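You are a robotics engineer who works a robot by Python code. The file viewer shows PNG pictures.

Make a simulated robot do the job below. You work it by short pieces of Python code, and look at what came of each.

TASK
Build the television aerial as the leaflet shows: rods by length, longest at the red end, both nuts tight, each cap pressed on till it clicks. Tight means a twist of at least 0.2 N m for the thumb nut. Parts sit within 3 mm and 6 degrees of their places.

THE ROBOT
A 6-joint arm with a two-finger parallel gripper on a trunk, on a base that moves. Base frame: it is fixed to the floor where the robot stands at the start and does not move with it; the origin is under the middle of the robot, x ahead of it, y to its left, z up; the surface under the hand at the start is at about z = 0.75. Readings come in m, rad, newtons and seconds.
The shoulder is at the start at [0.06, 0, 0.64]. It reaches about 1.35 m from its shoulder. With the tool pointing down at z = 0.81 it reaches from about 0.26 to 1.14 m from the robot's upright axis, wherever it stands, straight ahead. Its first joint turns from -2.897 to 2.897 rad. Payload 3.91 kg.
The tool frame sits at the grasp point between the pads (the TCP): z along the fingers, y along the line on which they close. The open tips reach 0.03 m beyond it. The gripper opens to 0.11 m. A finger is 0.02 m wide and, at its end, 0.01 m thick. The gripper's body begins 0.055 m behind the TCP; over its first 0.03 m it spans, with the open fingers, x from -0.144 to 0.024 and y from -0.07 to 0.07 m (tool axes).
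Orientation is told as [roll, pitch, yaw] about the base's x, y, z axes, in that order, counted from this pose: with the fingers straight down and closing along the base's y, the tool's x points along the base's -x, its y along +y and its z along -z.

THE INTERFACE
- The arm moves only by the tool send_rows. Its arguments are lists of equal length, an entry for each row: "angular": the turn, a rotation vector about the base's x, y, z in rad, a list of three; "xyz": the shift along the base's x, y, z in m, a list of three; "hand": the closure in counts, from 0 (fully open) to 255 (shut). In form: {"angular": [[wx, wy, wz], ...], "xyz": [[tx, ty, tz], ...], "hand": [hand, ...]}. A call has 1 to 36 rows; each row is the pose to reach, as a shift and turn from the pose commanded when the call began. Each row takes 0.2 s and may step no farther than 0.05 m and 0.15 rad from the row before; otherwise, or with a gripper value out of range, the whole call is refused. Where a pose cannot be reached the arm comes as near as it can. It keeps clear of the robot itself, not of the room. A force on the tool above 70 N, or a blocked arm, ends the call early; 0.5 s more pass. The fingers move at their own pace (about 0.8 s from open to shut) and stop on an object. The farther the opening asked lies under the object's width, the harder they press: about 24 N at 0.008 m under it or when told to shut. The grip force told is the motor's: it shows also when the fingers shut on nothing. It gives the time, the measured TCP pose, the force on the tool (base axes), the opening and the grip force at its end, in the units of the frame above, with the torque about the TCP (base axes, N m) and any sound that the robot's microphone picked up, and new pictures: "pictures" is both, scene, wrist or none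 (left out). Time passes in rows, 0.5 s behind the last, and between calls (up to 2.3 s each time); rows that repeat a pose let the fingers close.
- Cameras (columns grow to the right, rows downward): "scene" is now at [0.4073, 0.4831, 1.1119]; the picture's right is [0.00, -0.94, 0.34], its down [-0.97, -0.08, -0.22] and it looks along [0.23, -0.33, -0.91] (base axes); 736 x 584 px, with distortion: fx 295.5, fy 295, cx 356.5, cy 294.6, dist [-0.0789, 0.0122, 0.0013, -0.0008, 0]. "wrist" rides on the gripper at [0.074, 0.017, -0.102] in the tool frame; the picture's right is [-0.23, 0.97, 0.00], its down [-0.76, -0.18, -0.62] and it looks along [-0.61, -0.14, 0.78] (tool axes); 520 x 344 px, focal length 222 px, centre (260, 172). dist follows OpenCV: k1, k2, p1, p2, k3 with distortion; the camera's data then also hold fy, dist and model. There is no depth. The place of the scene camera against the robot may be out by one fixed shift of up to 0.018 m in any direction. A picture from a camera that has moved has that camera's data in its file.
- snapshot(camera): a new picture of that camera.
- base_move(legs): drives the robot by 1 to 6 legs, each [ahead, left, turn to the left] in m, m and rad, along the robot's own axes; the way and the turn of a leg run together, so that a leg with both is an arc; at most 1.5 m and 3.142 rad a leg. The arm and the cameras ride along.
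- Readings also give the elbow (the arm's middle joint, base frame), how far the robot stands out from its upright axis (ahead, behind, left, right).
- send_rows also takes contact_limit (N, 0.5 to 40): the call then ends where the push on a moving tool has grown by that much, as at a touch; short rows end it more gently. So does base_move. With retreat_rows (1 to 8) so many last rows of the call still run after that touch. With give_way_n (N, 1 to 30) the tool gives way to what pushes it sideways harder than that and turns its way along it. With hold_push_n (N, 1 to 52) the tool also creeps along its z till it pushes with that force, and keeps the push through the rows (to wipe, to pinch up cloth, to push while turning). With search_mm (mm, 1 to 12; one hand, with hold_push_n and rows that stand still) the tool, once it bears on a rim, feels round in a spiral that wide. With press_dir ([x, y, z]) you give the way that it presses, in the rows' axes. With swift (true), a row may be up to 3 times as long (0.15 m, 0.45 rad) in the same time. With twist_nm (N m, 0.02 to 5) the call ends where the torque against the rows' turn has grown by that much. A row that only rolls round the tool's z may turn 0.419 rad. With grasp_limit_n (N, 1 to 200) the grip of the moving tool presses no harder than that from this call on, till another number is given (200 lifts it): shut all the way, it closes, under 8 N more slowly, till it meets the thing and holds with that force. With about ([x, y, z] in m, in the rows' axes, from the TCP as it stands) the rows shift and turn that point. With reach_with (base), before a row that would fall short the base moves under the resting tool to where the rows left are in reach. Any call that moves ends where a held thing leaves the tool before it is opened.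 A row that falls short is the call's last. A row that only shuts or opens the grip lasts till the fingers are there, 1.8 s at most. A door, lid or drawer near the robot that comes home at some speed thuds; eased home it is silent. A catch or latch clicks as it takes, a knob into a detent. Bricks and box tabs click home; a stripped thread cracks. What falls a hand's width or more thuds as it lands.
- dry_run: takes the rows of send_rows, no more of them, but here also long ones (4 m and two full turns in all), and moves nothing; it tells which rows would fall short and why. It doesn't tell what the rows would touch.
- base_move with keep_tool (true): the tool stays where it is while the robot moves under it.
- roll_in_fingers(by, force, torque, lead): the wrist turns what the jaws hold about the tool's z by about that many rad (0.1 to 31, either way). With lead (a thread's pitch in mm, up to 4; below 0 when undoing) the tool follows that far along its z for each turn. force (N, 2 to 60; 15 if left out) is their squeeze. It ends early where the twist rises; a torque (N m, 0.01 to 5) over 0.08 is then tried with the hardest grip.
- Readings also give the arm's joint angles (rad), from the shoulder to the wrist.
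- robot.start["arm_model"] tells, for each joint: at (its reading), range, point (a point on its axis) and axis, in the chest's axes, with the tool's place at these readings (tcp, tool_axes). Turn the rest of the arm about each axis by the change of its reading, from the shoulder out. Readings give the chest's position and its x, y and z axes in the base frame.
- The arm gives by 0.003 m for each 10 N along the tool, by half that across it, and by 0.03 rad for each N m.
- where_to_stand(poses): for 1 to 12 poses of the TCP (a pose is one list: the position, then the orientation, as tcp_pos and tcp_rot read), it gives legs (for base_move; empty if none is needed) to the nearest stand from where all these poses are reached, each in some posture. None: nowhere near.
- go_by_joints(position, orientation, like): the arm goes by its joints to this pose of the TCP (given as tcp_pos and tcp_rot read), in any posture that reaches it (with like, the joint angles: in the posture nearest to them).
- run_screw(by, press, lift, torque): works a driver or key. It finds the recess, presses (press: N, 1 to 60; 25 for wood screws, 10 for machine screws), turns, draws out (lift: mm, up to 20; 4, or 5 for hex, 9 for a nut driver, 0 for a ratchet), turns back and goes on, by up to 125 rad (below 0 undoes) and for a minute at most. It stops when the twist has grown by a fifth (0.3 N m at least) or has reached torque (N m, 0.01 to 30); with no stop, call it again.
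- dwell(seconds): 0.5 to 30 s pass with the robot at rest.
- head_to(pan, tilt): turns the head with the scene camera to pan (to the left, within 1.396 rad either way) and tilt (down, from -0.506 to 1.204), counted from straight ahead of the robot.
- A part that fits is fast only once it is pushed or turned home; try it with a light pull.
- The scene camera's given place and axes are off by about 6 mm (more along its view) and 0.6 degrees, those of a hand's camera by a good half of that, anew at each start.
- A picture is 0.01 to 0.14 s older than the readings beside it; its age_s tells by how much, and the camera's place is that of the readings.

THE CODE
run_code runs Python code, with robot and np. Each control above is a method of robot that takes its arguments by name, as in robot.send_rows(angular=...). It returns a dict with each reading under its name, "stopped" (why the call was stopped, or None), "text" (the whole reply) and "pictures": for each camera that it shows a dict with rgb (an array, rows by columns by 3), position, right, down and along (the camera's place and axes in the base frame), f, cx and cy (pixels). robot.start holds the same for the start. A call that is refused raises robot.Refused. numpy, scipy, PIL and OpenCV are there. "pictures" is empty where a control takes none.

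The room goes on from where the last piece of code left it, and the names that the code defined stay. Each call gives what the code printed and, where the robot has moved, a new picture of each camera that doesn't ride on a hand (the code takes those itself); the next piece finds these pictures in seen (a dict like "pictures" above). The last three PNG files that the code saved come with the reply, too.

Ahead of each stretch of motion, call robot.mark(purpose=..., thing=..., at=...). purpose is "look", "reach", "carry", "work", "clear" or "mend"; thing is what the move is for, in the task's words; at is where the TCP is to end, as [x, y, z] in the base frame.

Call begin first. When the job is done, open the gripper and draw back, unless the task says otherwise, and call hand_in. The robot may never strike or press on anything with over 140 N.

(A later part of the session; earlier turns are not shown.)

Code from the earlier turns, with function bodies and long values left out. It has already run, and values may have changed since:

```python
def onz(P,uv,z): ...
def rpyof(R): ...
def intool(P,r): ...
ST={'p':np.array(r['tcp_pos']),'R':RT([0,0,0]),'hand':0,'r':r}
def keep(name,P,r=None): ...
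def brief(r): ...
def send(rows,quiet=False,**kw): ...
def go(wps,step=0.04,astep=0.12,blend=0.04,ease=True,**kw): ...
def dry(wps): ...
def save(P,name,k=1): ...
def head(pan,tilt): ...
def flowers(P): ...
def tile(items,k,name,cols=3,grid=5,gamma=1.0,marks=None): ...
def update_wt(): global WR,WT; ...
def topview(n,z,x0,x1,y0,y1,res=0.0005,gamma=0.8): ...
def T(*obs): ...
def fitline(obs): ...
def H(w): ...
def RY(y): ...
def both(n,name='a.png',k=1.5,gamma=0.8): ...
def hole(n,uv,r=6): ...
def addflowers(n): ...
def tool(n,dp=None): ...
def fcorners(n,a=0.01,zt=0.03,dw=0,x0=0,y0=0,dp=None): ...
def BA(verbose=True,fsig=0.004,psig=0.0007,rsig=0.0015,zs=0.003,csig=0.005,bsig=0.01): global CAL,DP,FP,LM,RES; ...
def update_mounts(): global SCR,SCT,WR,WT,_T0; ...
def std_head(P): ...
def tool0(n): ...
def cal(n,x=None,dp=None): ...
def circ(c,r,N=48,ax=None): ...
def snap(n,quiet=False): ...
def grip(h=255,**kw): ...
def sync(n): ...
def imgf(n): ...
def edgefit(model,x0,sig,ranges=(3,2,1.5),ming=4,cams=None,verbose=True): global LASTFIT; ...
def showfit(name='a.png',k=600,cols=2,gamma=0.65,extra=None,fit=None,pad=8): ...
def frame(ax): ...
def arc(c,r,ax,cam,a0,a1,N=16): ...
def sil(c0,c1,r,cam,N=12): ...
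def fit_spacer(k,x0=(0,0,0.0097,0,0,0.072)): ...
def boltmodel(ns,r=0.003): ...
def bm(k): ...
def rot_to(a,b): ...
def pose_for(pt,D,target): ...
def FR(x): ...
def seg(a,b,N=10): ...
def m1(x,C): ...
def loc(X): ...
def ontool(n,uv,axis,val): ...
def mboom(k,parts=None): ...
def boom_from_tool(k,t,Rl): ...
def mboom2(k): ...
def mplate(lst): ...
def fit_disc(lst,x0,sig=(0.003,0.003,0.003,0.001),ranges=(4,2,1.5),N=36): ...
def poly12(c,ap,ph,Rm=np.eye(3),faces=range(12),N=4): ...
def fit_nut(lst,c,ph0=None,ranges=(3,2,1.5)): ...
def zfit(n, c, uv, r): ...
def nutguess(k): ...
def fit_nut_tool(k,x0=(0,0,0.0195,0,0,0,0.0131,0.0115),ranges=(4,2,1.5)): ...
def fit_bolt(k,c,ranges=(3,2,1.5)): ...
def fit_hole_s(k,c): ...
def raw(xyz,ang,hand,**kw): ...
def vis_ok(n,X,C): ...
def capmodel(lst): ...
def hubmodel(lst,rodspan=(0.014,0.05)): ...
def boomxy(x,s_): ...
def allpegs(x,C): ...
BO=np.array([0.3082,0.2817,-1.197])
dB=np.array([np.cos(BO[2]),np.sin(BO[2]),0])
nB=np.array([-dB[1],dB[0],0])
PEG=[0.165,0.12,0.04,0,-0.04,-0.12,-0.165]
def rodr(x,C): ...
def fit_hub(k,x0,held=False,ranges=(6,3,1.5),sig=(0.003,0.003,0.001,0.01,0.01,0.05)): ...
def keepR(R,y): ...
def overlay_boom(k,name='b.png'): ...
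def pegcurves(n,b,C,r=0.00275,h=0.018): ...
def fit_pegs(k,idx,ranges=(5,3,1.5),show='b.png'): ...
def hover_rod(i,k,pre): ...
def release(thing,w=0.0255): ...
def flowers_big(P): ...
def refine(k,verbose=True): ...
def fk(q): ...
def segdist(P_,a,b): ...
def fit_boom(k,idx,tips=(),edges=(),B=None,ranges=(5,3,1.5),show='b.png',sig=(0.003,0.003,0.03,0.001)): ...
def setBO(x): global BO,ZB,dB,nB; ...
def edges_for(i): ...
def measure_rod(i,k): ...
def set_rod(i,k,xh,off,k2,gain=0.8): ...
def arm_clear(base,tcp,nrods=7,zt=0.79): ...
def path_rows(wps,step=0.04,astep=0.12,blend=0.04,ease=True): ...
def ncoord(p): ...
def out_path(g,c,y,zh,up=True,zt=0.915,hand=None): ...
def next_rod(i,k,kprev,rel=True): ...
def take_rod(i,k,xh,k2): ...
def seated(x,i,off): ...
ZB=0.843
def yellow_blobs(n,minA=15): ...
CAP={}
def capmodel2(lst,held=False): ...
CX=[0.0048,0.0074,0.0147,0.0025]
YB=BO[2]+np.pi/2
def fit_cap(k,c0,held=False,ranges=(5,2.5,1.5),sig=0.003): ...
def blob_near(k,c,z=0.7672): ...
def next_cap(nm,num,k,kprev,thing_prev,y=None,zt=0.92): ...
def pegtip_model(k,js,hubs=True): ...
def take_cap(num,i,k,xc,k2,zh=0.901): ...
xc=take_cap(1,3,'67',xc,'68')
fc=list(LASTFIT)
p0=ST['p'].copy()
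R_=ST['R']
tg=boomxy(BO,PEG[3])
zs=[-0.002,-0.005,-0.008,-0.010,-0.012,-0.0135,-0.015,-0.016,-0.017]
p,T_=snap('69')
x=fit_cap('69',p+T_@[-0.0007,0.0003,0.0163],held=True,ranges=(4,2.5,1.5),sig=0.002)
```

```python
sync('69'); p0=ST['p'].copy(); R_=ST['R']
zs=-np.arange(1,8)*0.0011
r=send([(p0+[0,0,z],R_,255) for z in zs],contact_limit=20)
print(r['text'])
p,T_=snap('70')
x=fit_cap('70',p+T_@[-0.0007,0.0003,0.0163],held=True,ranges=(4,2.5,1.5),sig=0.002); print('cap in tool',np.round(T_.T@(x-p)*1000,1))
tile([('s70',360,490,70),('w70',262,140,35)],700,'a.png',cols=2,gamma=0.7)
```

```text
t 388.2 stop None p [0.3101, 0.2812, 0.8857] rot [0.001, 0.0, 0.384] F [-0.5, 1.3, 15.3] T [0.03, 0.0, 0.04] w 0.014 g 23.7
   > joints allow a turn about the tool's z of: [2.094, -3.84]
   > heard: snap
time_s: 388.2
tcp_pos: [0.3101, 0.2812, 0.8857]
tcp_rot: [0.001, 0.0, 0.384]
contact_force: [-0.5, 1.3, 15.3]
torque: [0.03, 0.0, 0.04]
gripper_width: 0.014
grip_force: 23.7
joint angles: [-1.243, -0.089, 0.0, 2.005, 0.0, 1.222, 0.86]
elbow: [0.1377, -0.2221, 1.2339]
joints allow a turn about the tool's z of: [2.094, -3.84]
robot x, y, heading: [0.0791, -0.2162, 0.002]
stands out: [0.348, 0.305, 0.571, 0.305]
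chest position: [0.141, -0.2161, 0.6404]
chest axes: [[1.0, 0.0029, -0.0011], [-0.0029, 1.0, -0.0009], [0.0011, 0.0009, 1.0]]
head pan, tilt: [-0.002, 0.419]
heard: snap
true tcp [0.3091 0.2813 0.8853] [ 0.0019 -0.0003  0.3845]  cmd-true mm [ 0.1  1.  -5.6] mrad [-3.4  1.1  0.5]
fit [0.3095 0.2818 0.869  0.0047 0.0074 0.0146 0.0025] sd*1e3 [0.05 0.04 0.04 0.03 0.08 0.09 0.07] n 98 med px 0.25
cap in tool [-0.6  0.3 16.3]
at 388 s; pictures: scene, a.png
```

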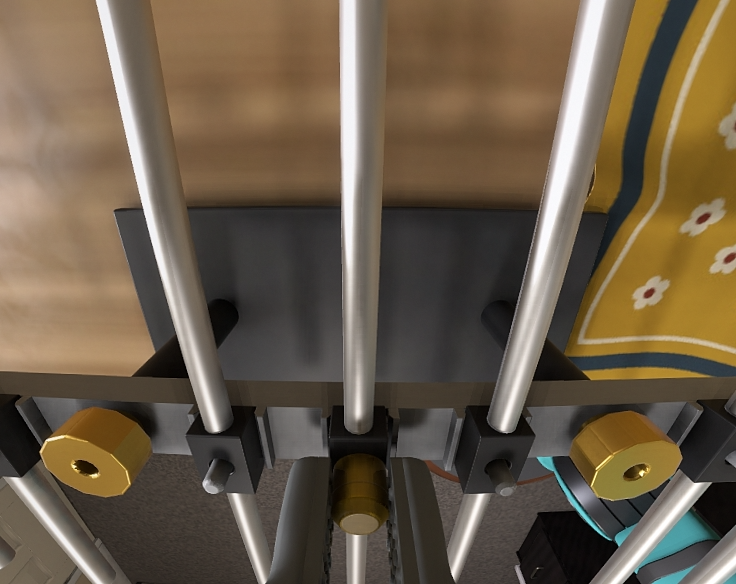

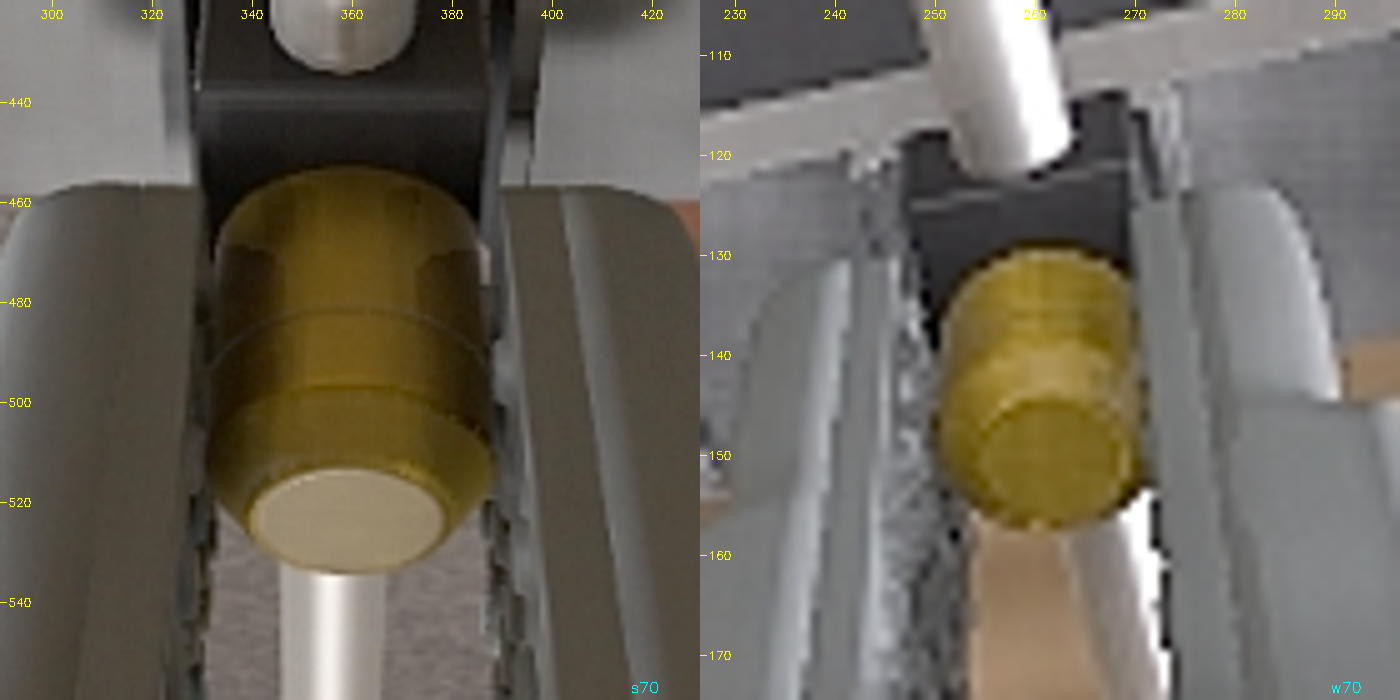

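```python
p0=ST['p'].copy(); R_=ST['R']; print(p0)
r=send([(p0+[0,0,z],R_,255) for z in (0.004,0.007,0.0085,0.0085,0.0085)])
p,T_=snap('71')
x=fit_cap('71',p+T_@[-0.0007,0.0003,0.0163],held=True,ranges=(4,2.5,1.5),sig=0.002); print('cap in tool',np.round(T_.T@(x-p)*1000,1))
tile([('s71',360,490,70),('w71',262,140,35)],700,'a.png',cols=2,gamma=0.7)
```

```text
[0.3092 0.2822 0.8797]
t 389.3 stop None p [0.3099, 0.2817, 0.8862] rot [-0.002, 0.002, 0.384] F [-0.4, -2.0, -5.2] T [-0.04, -0.02, -0.02] w 0.014 g 23.9
   > mean force: [-0.48, -1.21, -3.01]
   > joints allow a turn about the tool's z of: [2.094, -3.84]
true tcp [0.3084 0.2824 0.8865] [-0.0026  0.0028  0.3838]  cmd-true mm [ 0.8 -0.2  1.7] mrad [ 1.9 -0.1  1.2]
fit [0.3089 0.2828 0.8702 0.0047 0.0074 0.0146 0.0025] sd*1e3 [0.05 0.04 0.04 0.03 0.08 0.09 0.07] n 98 med px 0.3
cap in tool [-0.6  0.3 16.3]
at 389 s; pictures: scene, a.png
```

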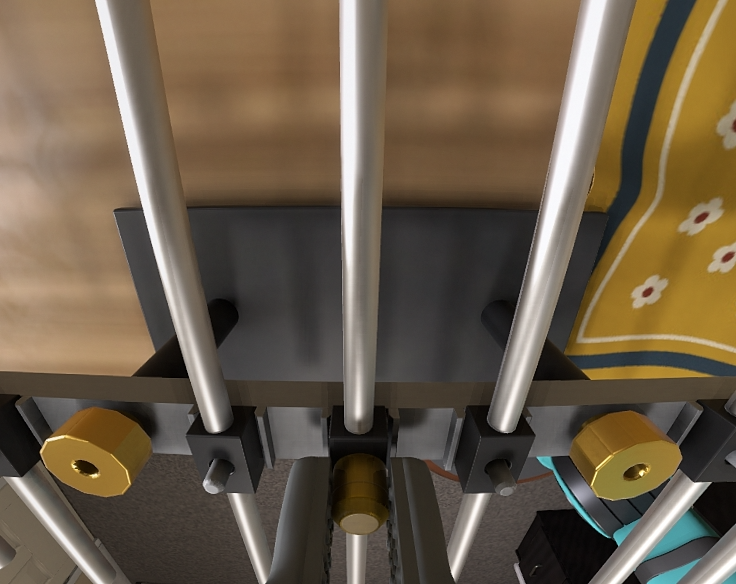

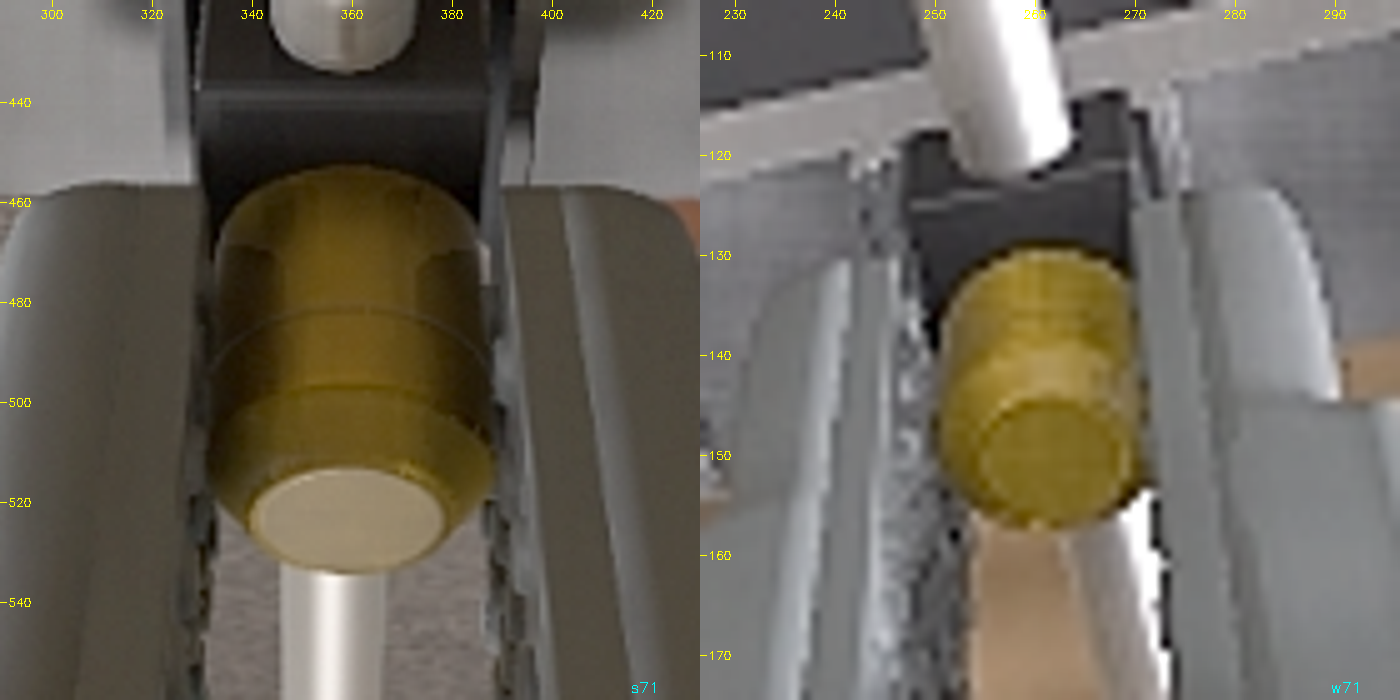

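```python
def next_cap(nm,num,k,thing_prev,y=None,zt=0.92):
    y=YB if y is None else y
    g=release(thing_prev,0.0235)
    c=CAP[nm]
    robot.mark(purpose='reach',thing='cap %d of 7'%num,at=[float(c[0]),float(c[1]),0.7908])
    r=go(out_path(g,c,y,0.815,up=True,zt=zt),step=0.045,astep=0.135,blend=0.025)
    p,T_=snap(k); print('blobs',np.round(blob_near(k,c),4))
    x=fit_cap(k,[c[0],c[1],0.7736]); print('cap in tool',np.round(T_.T@(x-p)*1000,1),'moved',np.round((x[:2]-c[:2])*1000,1))
    showfit('a.png',k=400,gamma=0.7); return x
# check the way out keeps the fingertips over the placed cap
g=ST['p'].copy(); rows=path_rows(out_path(g,CAP['c5'],YB,0.815,up=True,zt=0.92),step=0.045,astep=0.135,blend=0.025)
print(np.round([[(r_[0]-g)@nB,(r_[0]-g)@dB,r_[0][2]-0.0287] for r_ in rows],4))
xc=next_cap('c5',2,'72','cap 1 of 7')
```

```text
[[0.0027 0.0013 0.8799]
 [0.0344 0.0169 0.8913]
 [0.0763 0.0375 0.8913]
 [0.1183 0.0582 0.8913]
 [0.1602 0.0788 0.8913]
 [0.2013 0.099  0.8857]
 [0.2406 0.1183 0.8696]
 [0.2798 0.1375 0.853 ]
 [0.3189 0.1568 0.8363]
 [0.358  0.176  0.8196]
 [0.382  0.1878 0.8033]
 [0.3881 0.1908 0.7921]
 [0.3907 0.1921 0.7873]
 [0.3912 0.1924 0.7863]]
t 393.9 stop None p [0.7441, 0.2496, 0.8145] rot [0.002, -0.006, 0.382] F [0.3, 0.6, -0.5] T [0.01, -0.01, -0.04] w 0.0229 g 0.1
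   > joints allow a turn about the tool's z of: [2.618, -3.142]
true tcp [0.744  0.2498 0.8146] [ 0.002  -0.0043  0.384 ]  cmd-true mm [0.  0.6 0.4] mrad [-3.4  3.2 -0.2]
blobs [[0.7451 0.2513 0.7672]
 [0.7434 0.2497 0.7672]]
fit [0.7444 0.2501 0.7734 0.0048 0.0074 0.0146 0.0022] sd*1e3 [0.04 0.03 0.05 0.03 0.03 0.08 0.08] n 119 med px 0.16
cap in tool [-0.3  0.1 41.2] moved [ 0.4 -0.2]
at 394 s; pictures: scene, a.png
```

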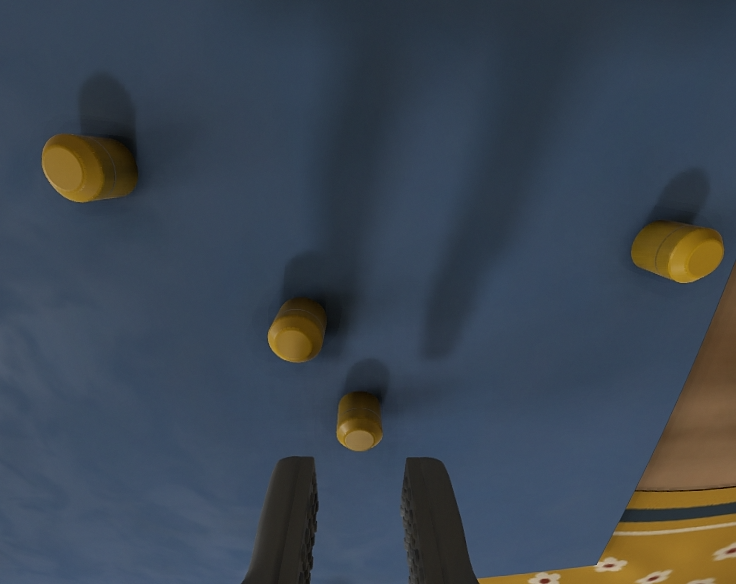

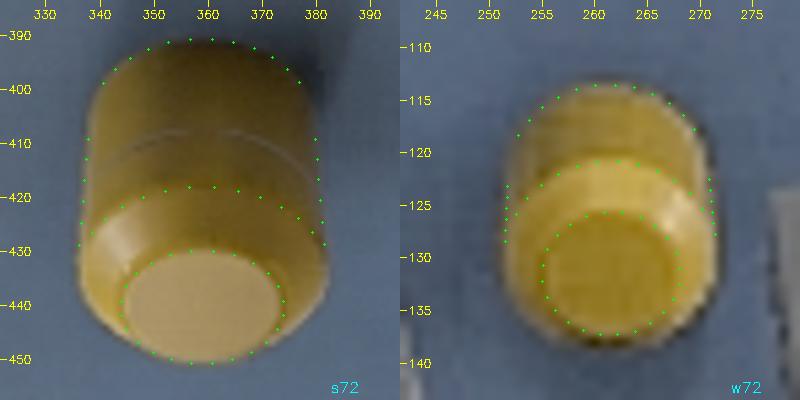

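```python
DONE=[3]
def measure_peg(i,k,xc):
    fc=list(LASTFIT)
    js=[j for j in range(7) if abs(PEG[j]-PEG[i])<0.09]
    def model(x,C):
        o=[]; d=np.array([np.cos(x[2]),np.sin(x[2]),0]); n_=np.array([-d[1],d[0],0]); O=np.array([x[0],x[1],x[3]])
        for n in('s'+k,'w'+k):
            cp=C(n)['position']; sg=np.sign((cp-O)@n_)
            for j in js:
                b0=boomxy(BO,PEG[j]); b=O+d*PEG[j]
                if not vis_ok(n,np.array([b0+[0,0,0.012],b0+[0,0,0.03]]),C): continue
                if j in DONE: o+=[(n,circ(b+[0,0,0.0268],0.0048,16))]
                elif j==i and n[0]=='w': pass
                else: o+=[(n,l) for l in sil(b+[0,0,0.0128],b+[0,0,0.0162],0.0029,cp,5)]+[(n,circ(b+[0,0,0.0183],0.0015,12))]
            b=O+d*PEG[i]+n_*sg*0.0129+[0,0,0.012]
            o+=[(n,seg(b-d*0.006,b+d*0.006,6))]
        return o
    xb=edgefit(model,[*BO,ZB],(0.0015,0.0015,0.004,0.001),ranges=(4,2.5,1.5))
    showfit('b.png',k=800,fit=fc+LASTFIT,gamma=0.8)
    tg=boomxy(xb,PEG[i]); tg[2]=xb[3]; o=tg-boomxy(BO,PEG[i])
    print('peg shift along/across/z',np.round([o@dB*1000,o@nB*1000,o[2]*1000],1),'cap-peg along/across/z',np.round([(xc-tg)@dB*1000,(xc-tg)@nB*1000,(xc-tg)[2]*1000],1))
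    return tg
xc=take_cap(2,2,'72',xc,'73')
tg=measure_peg(2,'73',xc)
```

```text
t 396.0 stop None p [0.7445, 0.2485, 0.7903] rot [0.001, -0.004, 0.382] F [0.5, 0.2, 0.2] T [-0.01, 0.02, 0.0] w 0.014 g 24.4
   > mean force: [0.1, 0.03, 0.28]
   > joints allow a turn about the tool's z of: [2.618, -3.142]
t 399.6 stop None p [0.325, 0.2461, 0.9009] rot [-0.002, 0.002, 0.385] F [-0.6, -0.4, 0.2] T [0.0, 0.03, 0.0] w 0.014 g 23.6
   > joints allow a turn about the tool's z of: [2.094, -3.665]
true tcp [0.3245 0.2455 0.9007] [-0.0013  0.0015  0.3838]  cmd-true mm [-0.8 -0.3  0.3] mrad [ 1.8 -0.9 -0. ]
fit [0.3249 0.2459 0.8848 0.0047 0.0074 0.0145 0.0025] sd*1e3 [0.06 0.04 0.04 0.03 0.09 0.09 0.07] n 96 med px 0.32
cap in tool [-0.5  0.3 16. ]
fit [ 0.3095  0.2821 -1.1881  0.8433] sd*1e3 [0.05 0.03 0.62 0.04] n 118 med px 0.46
peg shift along/across/z [0.5 0.7 0.3] cap-peg along/across/z [-0.7  0.7 41.4]
at 400 s; pictures: scene, b.png
```

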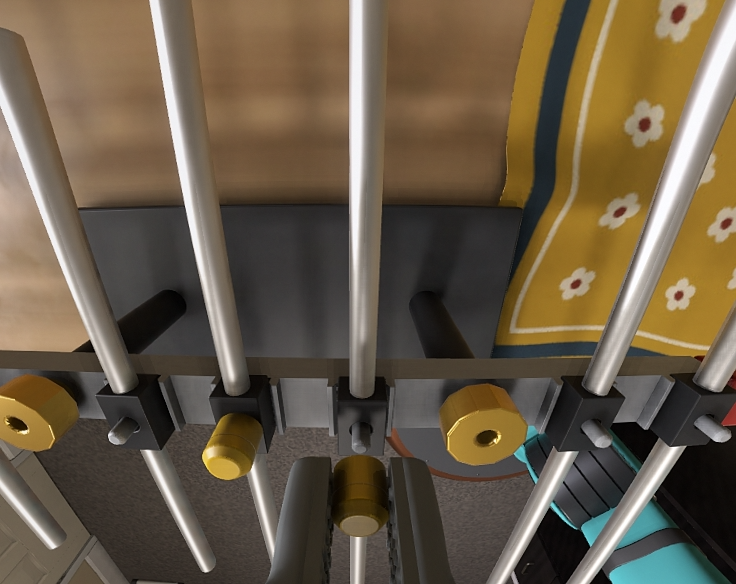

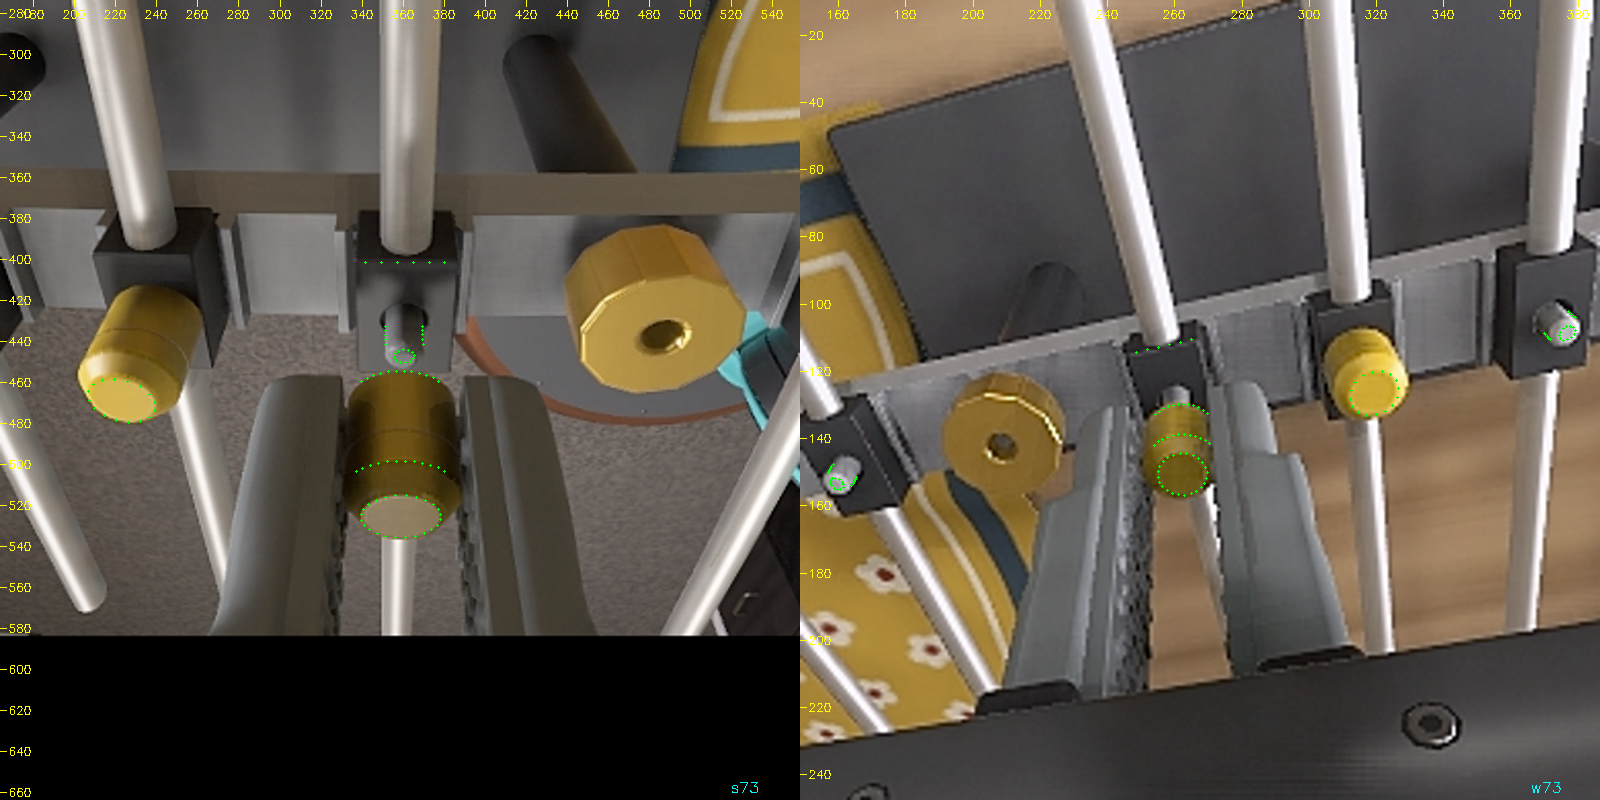

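```python
def press_cap(num,i,k,xc,tg,k2,over=0.0058,gain=0.7,pull=0.0016,lim=19):
    sync(k); d=np.r_[tg[:2]-xc[:2],0]; print('corr',np.round(d*1000,1)); assert np.linalg.norm(d)<0.003
    p0=ST['p']+d*gain; R_=ST['R']; dz=tg[2]+0.0267-xc[2]
    robot.mark(purpose='work',thing='cap %d of 7'%num,at=[float(tg[0]),float(tg[1]),float(p0[2]+dz)])
    zs=np.r_[-0.001,-0.0035,np.linspace(-0.0065,dz,4),dz-over*np.array([0.3,0.55,0.8,1.0])]
    r=send([(p0+[0,0,z],R_,255) for z in zs],contact_limit=lim)
    snapd='snap' in r['text'] or 'click' in r['text']
    snap(k2+'p')
    if not snapd or r['stopped']: print('CHECK',snapd,r['stopped']); return r,False
    p1=ST['p'].copy(); up=r['contact_force'][2]*0.00038
    r=send([(p1+[0,0,z],R_,255) for z in (up*0.7,up+pull*0.6,up+pull,up+pull)])
    p,T_=snap(k2); tl=tool('w'+k)[1].T@(xc-tool('w'+k)[0])
    x=fit_cap(k2,p+T_@tl,held=True,ranges=(4,2.5,1.5),sig=0.002); print('cap in tool',np.round(T_.T@(x-p)*1000,1),'cap-peg',np.round((x-tg)*1000,1))
    tile([('s'+k2+'p',360,490,70),('s'+k2,360,490,70)],600,'a.png',cols=2,gamma=0.7)
    return r,True
r,ok=press_cap(2,2,'73',xc,tg,'74')
```

```text
corr [-0.4 -0.9  0. ]
t 401.9 stop None p [0.3242, 0.2434, 0.8862] rot [-0.003, -0.003, 0.384] F [3.7, -0.4, 14.0] T [-0.02, -0.13, 0.01] w 0.0141 g 23.8
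   > joints allow a turn about the tool's z of: [2.094, -3.665]
   > heard: snap
true tcp [0.3238 0.2445 0.8853] [-0.0021 -0.0032  0.3841]  cmd-true mm [ 0.4  0.4 -5.1] mrad [-1.1  4.7 -0.3]
t 402.9 stop None p [0.3236, 0.2447, 0.8871] rot [-0.003, -0.001, 0.382] F [0.1, 1.0, -0.4] T [-0.01, -0.04, 0.0] w 0.014 g 24.3
   > joints allow a turn about the tool's z of: [2.094, -3.665]
   > heard: pop
true tcp [0.3232 0.2447 0.8873] [-0.0008  0.0013  0.3841]  cmd-true mm [ 1.   0.2 -0.1] mrad [-0.5 -0.  -0.3]
fit [0.3235 0.2451 0.8716 0.0047 0.0074 0.0146 0.0025] sd*1e3 [0.06 0.04 0.04 0.04 0.08 0.09 0.08] n 98 med px 0.36
cap in tool [-0.4  0.3 15.7] cap-peg [-1.   0.1 28.2]
at 403 s; pictures: scene, a.png
```

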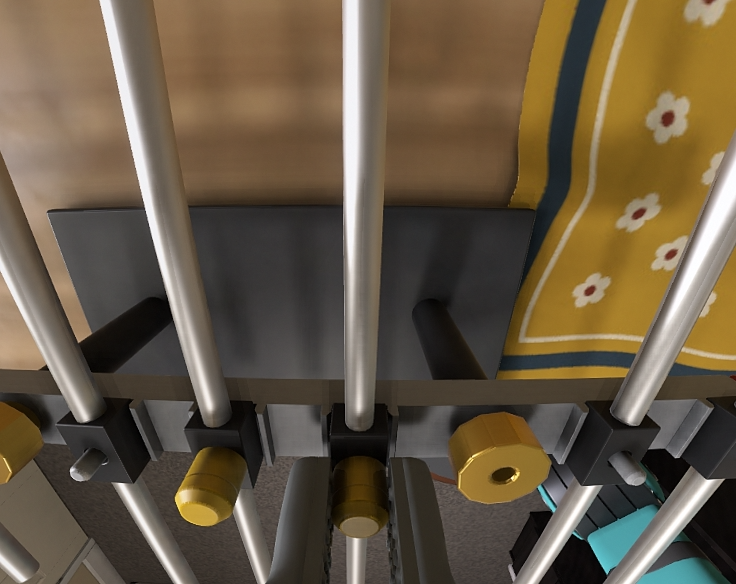

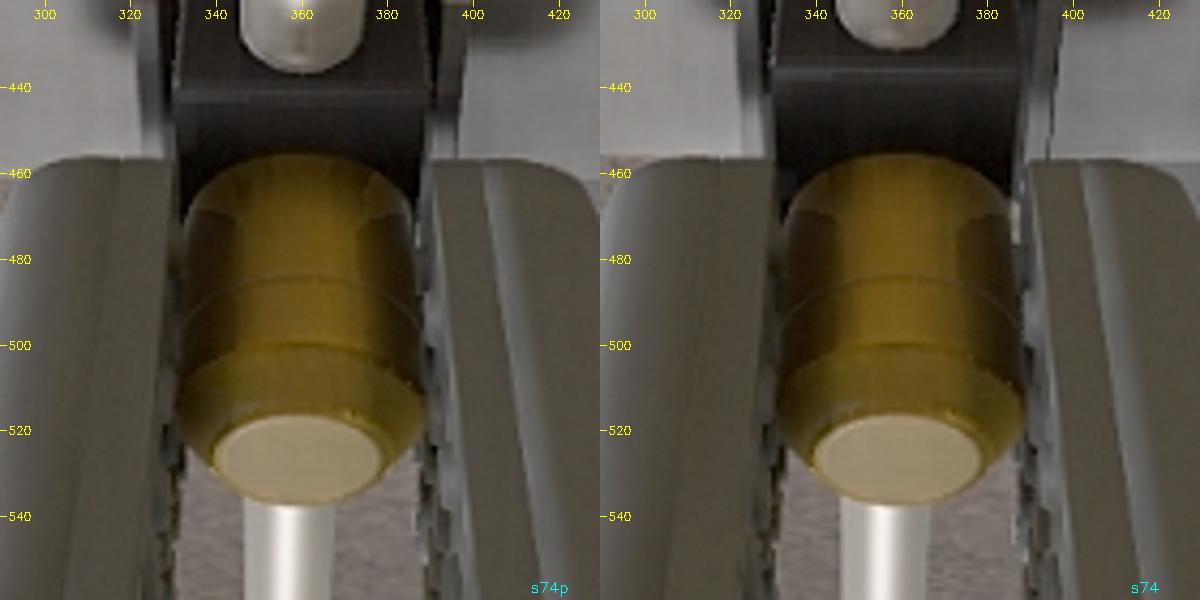

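```python
sync('74'); p0=ST['p'].copy(); R_=ST['R']
robot.mark(purpose='mend',thing='cap 2 of 7',at=[float(tg[0]),float(tg[1]),0.8855])
dxy=np.array([0.0006,0.0,0])
r=send([(p0+[0,0,0.003],R_,255),(p0+dxy*0.5+[0,0,0.0065],R_,255),(p0+dxy+[0,0,0.008],R_,255)])
p,T_=snap('75')
xc=fit_cap('75',p+T_@[-0.0004,0.0003,0.0157],held=True,ranges=(4,2.5,1.5),sig=0.002)
tg=measure_peg(2,'75',xc)
```

```text
t 403.8 stop None p [0.3237, 0.2449, 0.8942] rot [-0.003, 0.0, 0.382] F [0.0, 0.5, 0.0] T [-0.02, 0.01, 0.03] w 0.014 g 23.9
   > joints allow a turn about the tool's z of: [2.094, -3.665]
true tcp [0.3234 0.2441 0.8948] [-0.0021  0.0025  0.384 ]  cmd-true mm [0.4 0.6 0.5] mrad [ 1.6 -0.7  0.1]
fit [0.3237 0.2445 0.8791 0.0047 0.0074 0.0145 0.0025] sd*1e3 [0.06 0.04 0.04 0.03 0.09 0.09 0.07] n 98 med px 0.38
fit [ 0.3091  0.282  -1.1894  0.8433] sd*1e3 [0.04 0.03 0.56 0.04] n 121 med px 0.48
peg shift along/across/z [0.4 0.2 0.3] cap-peg along/across/z [ 0.3 -0.5 35.8]
at 404 s; pictures: scene, b.png
```

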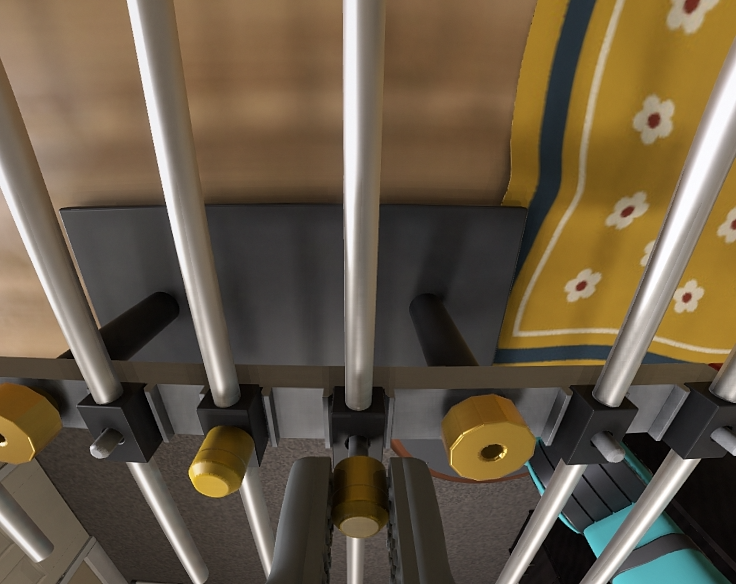

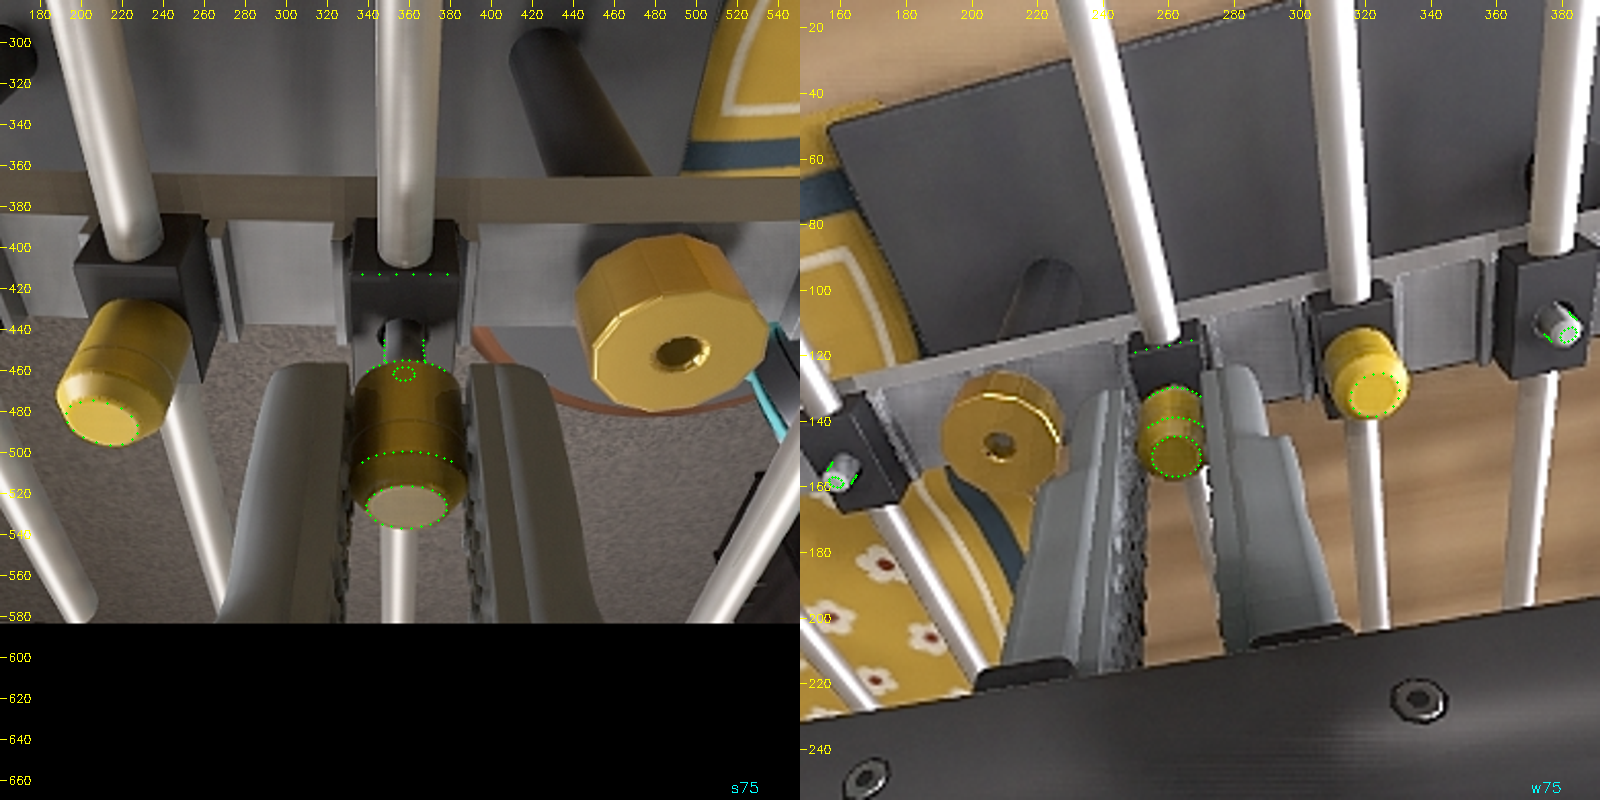

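```python
def press_cap(num,i,k,xc,tg,k2,over=0.0058,gain=0.5,lim=19,purpose='work'):
    sync(k); d=np.r_[tg[:2]-xc[:2],0]; print('corr',np.round(d*1000,1)); assert np.linalg.norm(d)<0.003
    p0=ST['p']+d*gain; R_=ST['R']; dz=tg[2]+0.0267-xc[2]
    robot.mark(purpose=purpose,thing='cap %d of 7'%num,at=[float(tg[0]),float(tg[1]),float(p0[2]+dz)])
    zs=np.r_[-0.001,np.linspace(-0.003,dz,max(2,int(round((-0.003-dz)/0.0028))+1)),dz-over*np.array([0.3,0.55,0.8,1.0])]
    r=send([(p0+[0,0,z],R_,255) for z in zs],contact_limit=lim)
    snapd='snap' in r['text'] or 'click' in r['text']
    snap(k2+'p')
    if not snapd or r['stopped'] or 'pop' in r['text']: print('CHECK',snapd,r['stopped']); return r,False
    p1=ST['p'].copy(); F=np.array(r['contact_force']); up=(F[2]+1.5)*0.00037
    r=send([(p1+[0,0,up*f],R_,255) for f in (0.45,0.8,1,1)])
    if 'pop' not in r['text'] and r['contact_force'][2]>-1.8:
        p1=ST['p'].copy(); up=(r['contact_force'][2]+2.7)*0.0003
        r=send([(p1+[0,0,up*f],R_,255) for f in (0.6,1)])
    p,T_=snap(k2); tl=tool('w'+k)[1].T@(xc-tool('w'+k)[0])
    x=fit_cap(k2,p+T_@tl,held=True,ranges=(4,2.5,1.5),sig=0.002); print('cap in tool',np.round(T_.T@(x-p)*1000,1),'cap-peg',np.round((x-tg)*1000,1))
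    tile([('s'+k2+'p',360,490,70),('s'+k2,360,490,70)],600,'a.png',cols=2,gamma=0.7)
    return r,'pop' not in r['text']
r,ok=press_cap(2,2,'75',xc,tg,'76',purpose='mend')
```

```text
corr [0.3 0.4 0. ]
t 405.7 stop None p [0.3235, 0.2444, 0.8855] rot [-0.001, -0.001, 0.382] F [-0.5, -1.4, 13.0] T [-0.04, 0.0, -0.02] w 0.014 g 24.5
   > joints allow a turn about the tool's z of: [2.094, -3.665]
   > heard: snap
true tcp [0.3237 0.2443 0.8855] [-0.0003  0.      0.384 ]  cmd-true mm [-0.1 -0.  -5.6] mrad [-2.6  1.7  0.1]
t 406.6 stop None p [0.3234, 0.2447, 0.8859] rot [-0.004, 0.0, 0.382] F [-0.6, -1.6, 0.1] T [-0.04, -0.03, 0.01] w 0.014 g 23.7
   > joints allow a turn about the tool's z of: [2.094, -3.665]
t 407.3 stop None p [0.3234, 0.2448, 0.886] rot [-0.003, 0.0, 0.382] F [-1.0, 1.2, -3.8] T [0.03, -0.01, -0.01] w 0.014 g 24.5
   > joints allow a turn about the tool's z of: [2.094, -3.665]
true tcp [0.3234 0.2449 0.8862] [-0.0017  0.0016  0.3843]  cmd-true mm [ 0.2 -0.6 -0.1] mrad [-0.7  0.7 -0.3]
fit [0.3236 0.2453 0.8705 0.0048 0.0074 0.0145 0.0025] sd*1e3 [0.06 0.04 0.04 0.03 0.09 0.09 0.07] n 98 med px 0.31
cap in tool [-0.4  0.3 15.7] cap-peg [-0.4  0.4 27.2]
at 407 s; pictures: scene, a.png
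```

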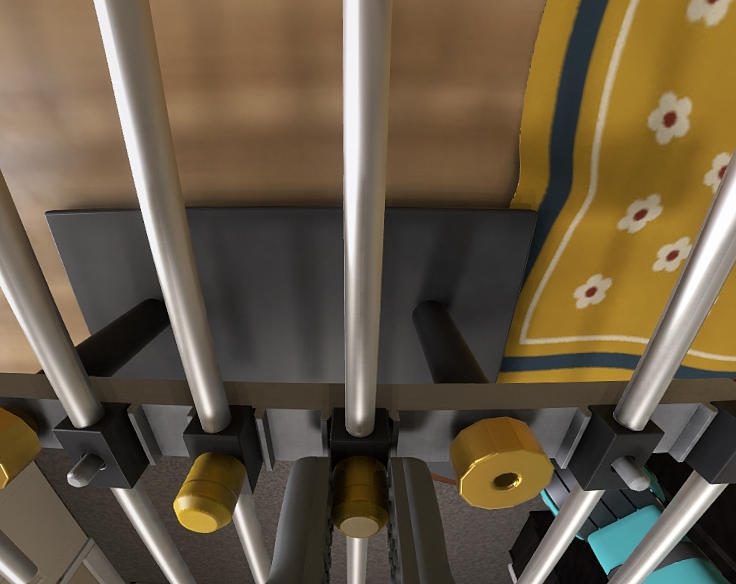

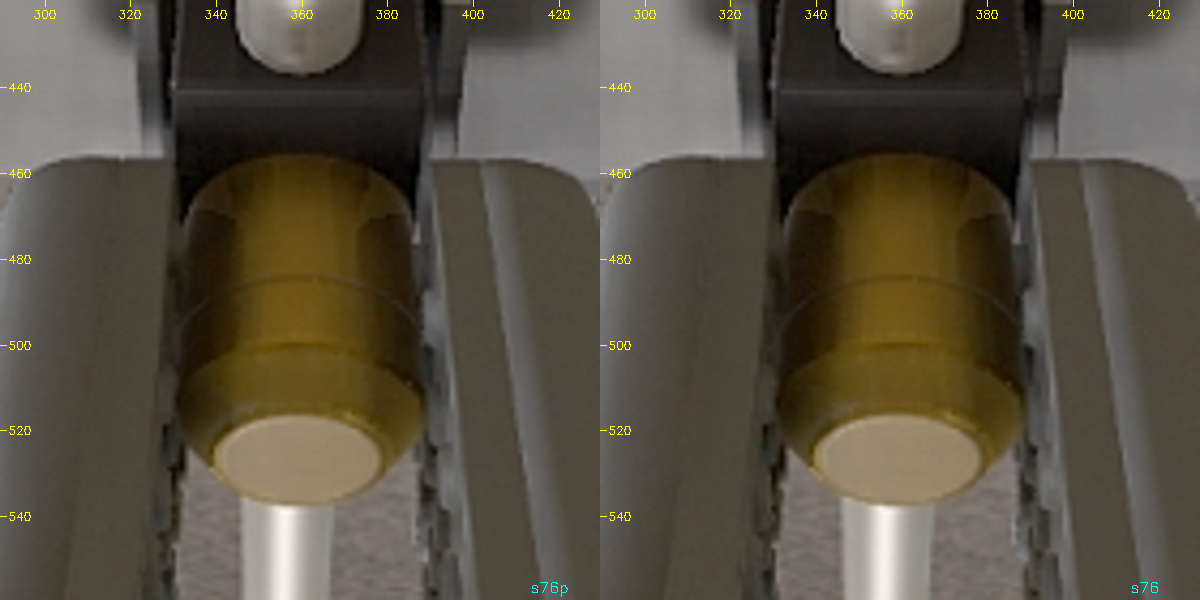

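```python
for k in ['73','74','75','76p','76']:
    b=boomxy(BO,PEG[3])
    x1=fit_cap(k,b+[0,0,0.0268],held=True,ranges=(4,2.5,1.5),sig=0.002)
    p,T_=tool('w'+k)
    x2=fit_cap(k,p+T_@[-0.0004,0.0003,0.0157],held=True,ranges=(4,2.5,1.5),sig=0.002)
    print(k,'cap1-cap2 along/across/z',np.round([(x1-x2)@dB*1000,(x1-x2)@nB*1000,(x1-x2)[2]*1000],2))
x1=fit_cap('76',b+[0,0,0.0268],held=True,ranges=(4,2.5,1.5),sig=0.002); showfit('a.png',k=600,pad=20)
```

```text
fit [0.3096 0.2822 0.8701 0.005  0.0079 0.0141 0.0017] sd*1e3 [0.07 0.04 0.05 0.03 0.15 0.17 0.13] n 101 med px 0.27
fit [0.3249 0.2459 0.8848 0.0047 0.0074 0.0145 0.0025] sd*1e3 [0.06 0.04 0.04 0.03 0.09 0.09 0.07] n 96 med px 0.31
73 cap1-cap2 along/across/z [-39.35  -0.53 -14.69]
fit [0.3093 0.2824 0.8703 0.005  0.008  0.0141 0.0017] sd*1e3 [0.07 0.04 0.04 0.03 0.13 0.12 0.09] n 99 med px 0.25
fit [0.3235 0.2451 0.8716 0.0047 0.0074 0.0146 0.0025] sd*1e3 [0.06 0.04 0.04 0.04 0.08 0.09 0.08] n 98 med px 0.37
74 cap1-cap2 along/across/z [-39.91   0.86  -1.24]
fit [0.3091 0.2819 0.8701 0.005  0.008  0.014  0.0016] sd*1e3 [0.07 0.04 0.04 0.03 0.14 0.15 0.11] n 97 med px 0.19
fit [0.3237 0.2445 0.8791 0.0047 0.0074 0.0145 0.0025] sd*1e3 [0.06 0.04 0.04 0.03 0.09 0.09 0.07] n 98 med px 0.38
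75 cap1-cap2 along/across/z [-40.18   0.55  -8.99]
fit [0.3094 0.2817 0.8699 0.005  0.008  0.0141 0.0017] sd*1e3 [0.06 0.04 0.03 0.03 0.13 0.12 0.09] n 100 med px 0.22
fit [0.324  0.2448 0.8698 0.0048 0.0074 0.0146 0.0025] sd*1e3 [0.06 0.04 0.04 0.03 0.08 0.09 0.07] n 98 med px 0.3
76p cap1-cap2 along/across/z [-39.75   0.3    0.1 ]
fit [0.309  0.2823 0.8706 0.005  0.008  0.014  0.0017] sd*1e3 [0.06 0.04 0.03 0.03 0.13 0.12 0.09] n 99 med px 0.26
fit [0.3236 0.2453 0.8705 0.0048 0.0074 0.0145 0.0025] sd*1e3 [0.06 0.04 0.04 0.03 0.09 0.09 0.07] n 98 med px 0.31
76 cap1-cap2 along/across/z [-39.77   0.29   0.04]
fit [0.309  0.2823 0.8706 0.005  0.008  0.014  0.0017] sd*1e3 [0.06 0.04 0.03 0.03 0.13 0.12 0.09] n 99 med px 0.26
at 407 s; pictures: a.png
```

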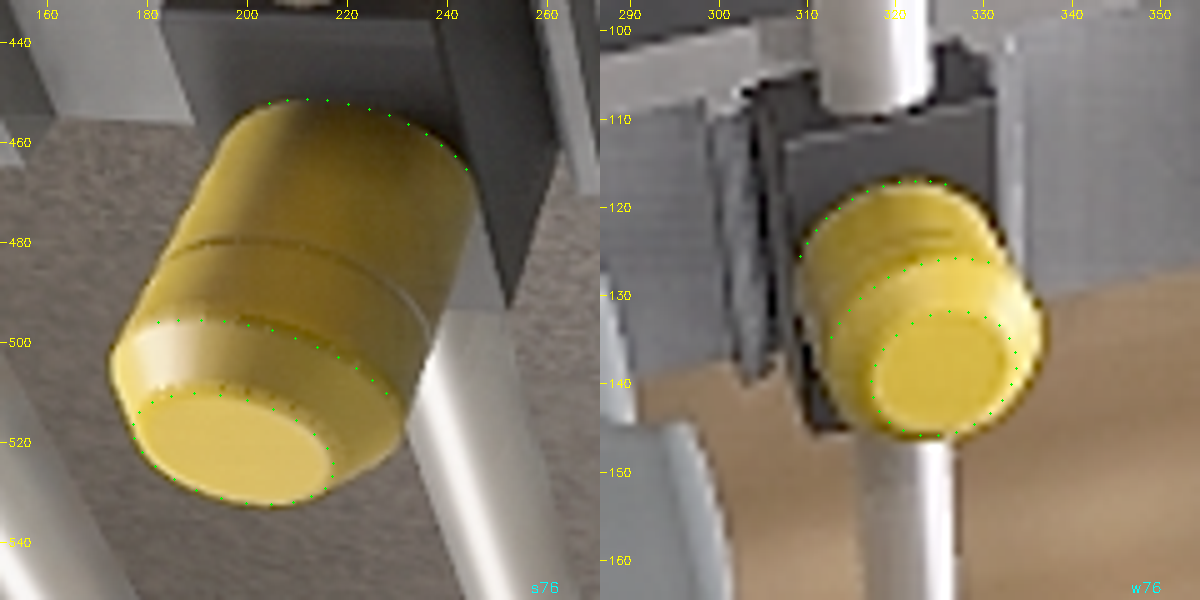

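```python
DONE=[3,2]
def release(thing,w=0.0235):
    g=ST['p'].copy(); robot.mark(purpose='clear',thing=thing,at=[float(g[0]),float(g[1]),0.92])
    r=send([(g,ST['R'],H(w))])
    assert 'pop' not in r['text']
    return g
xc=next_cap('c4',3,'77','cap 2 of 7')
```

```text
t 408.2 stop None p [0.3238, 0.2449, 0.887] rot [-0.001, 0.0, 0.382] F [-0.9, -0.4, -0.1] T [0.01, 0.0, -0.02] w 0.0231 g 0.0
   > mean force: [0.06, 0.8, -0.17]
   > joints allow a turn about the tool's z of: [2.094, -3.665]
t 411.5 stop None p [0.7715, 0.2802, 0.8153] rot [-0.001, -0.001, 0.382] F [-0.6, 0.2, 0.3] T [0.02, 0.02, 0.03] w 0.0231 g 0.0
   > joints allow a turn about the tool's z of: [2.618, -3.142]
true tcp [0.7706 0.2808 0.8144] [-0.0004 -0.0003  0.3841]  cmd-true mm [-0.3 -0.5  0.6] mrad [ 0.3  0.4 -0.3]
blobs [[0.7711 0.282  0.7672]
 [0.7697 0.2804 0.7672]]
fit [0.7705 0.2809 0.7736 0.0047 0.0074 0.0147 0.0023] sd*1e3 [0.04 0.03 0.05 0.03 0.03 0.08 0.08] n 118 med px 0.18
cap in tool [ 0.1  0.2 40.8] moved [0.2 0.7]
at 411 s; pictures: scene, a.png
```

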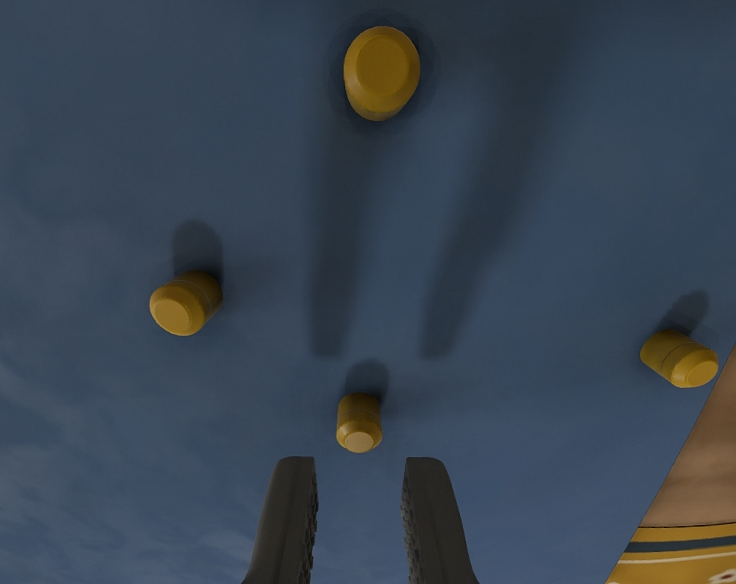

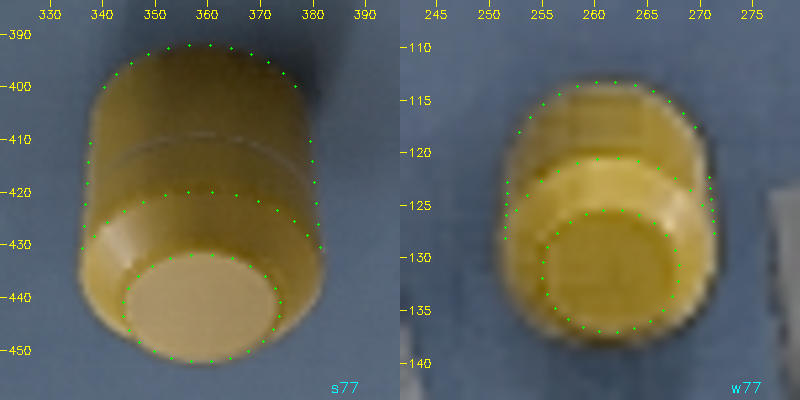

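```python
for nm,lst in(('c3',['s77']),('c2',['s77']),('c1',['s77'])):
    x=edgefit(capmodel2(lst),np.r_[CAP[nm][:2],0.7736,CX],[0.003,0.003,0.0002,0.0001,0.0001,0.0003,0.0002],ranges=(6,3,1.5)); print(nm,np.round((x[:2]-CAP[nm][:2])*1000,1)); CAP[nm]=x
xc=take_cap(3,1,'77',xc,'78')
tg=measure_peg(1,'78',xc)
```

```text
fit [0.7937 0.3429 0.7736 0.0049 0.0074 0.015  0.0029] sd*1e3 [0.16 0.1  0.2  0.04 0.04 0.12 0.1 ] n 59 med px 0.26
c3 [0.2 0.8]
fit [0.8621 0.3143 0.7736 0.005  0.0074 0.0141 0.0024] sd*1e3 [0.06 0.02 0.2  0.02 0.03 0.28 0.18] n 63 med px 0.19
c2 [-0.3  0.9]
fit [0.8333 0.1932 0.7736 0.0051 0.0074 0.0145 0.0025] sd*1e3 [0.04 0.36 0.19 0.04 0.04 0.07 0.05] n 66 med px 0.16
c1 [-0.  -0.2]
t 413.5 stop None p [0.7688, 0.2803, 0.7925] rot [-0.003, 0.0, 0.382] F [0.7, 0.0, -0.8] T [0.02, 0.03, -0.03] w 0.0141 g 23.9
   > mean force: [0.24, 0.26, -0.31]
   > joints allow a turn about the tool's z of: [2.618, -3.142]
t 417.1 stop None p [0.3545, 0.1723, 0.9026] rot [-0.003, -0.001, 0.382] F [-0.9, 0.2, -0.7] T [-0.01, 0.0, -0.04] w 0.0141 g 24.0
   > joints allow a turn about the tool's z of: [2.269, -3.665]
true tcp [0.3539 0.1715 0.9022] [-0.0011  0.0008  0.3838]  cmd-true mm [-0.3 -0.4 -1.2] mrad [ 1.3 -0.3 -0.1]
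fit [0.3541 0.1717 0.8848 0.0049 0.0074 0.0146 0.0026] sd*1e3 [0.06 0.04 0.04 0.03 0.08 0.09 0.07] n 97 med px 0.24
cap in tool [-0.3  0.2 17.4]
fit [ 0.3094  0.2823 -1.1934  0.8438] sd*1e3 [0.09 0.04 0.78 0.03] n 94 med px 0.32
peg shift along/across/z [ 0.2 -0.1  0.8] cap-peg along/across/z [-0.7  0.8 41. ]
at 417 s; pictures: scene, b.png
```

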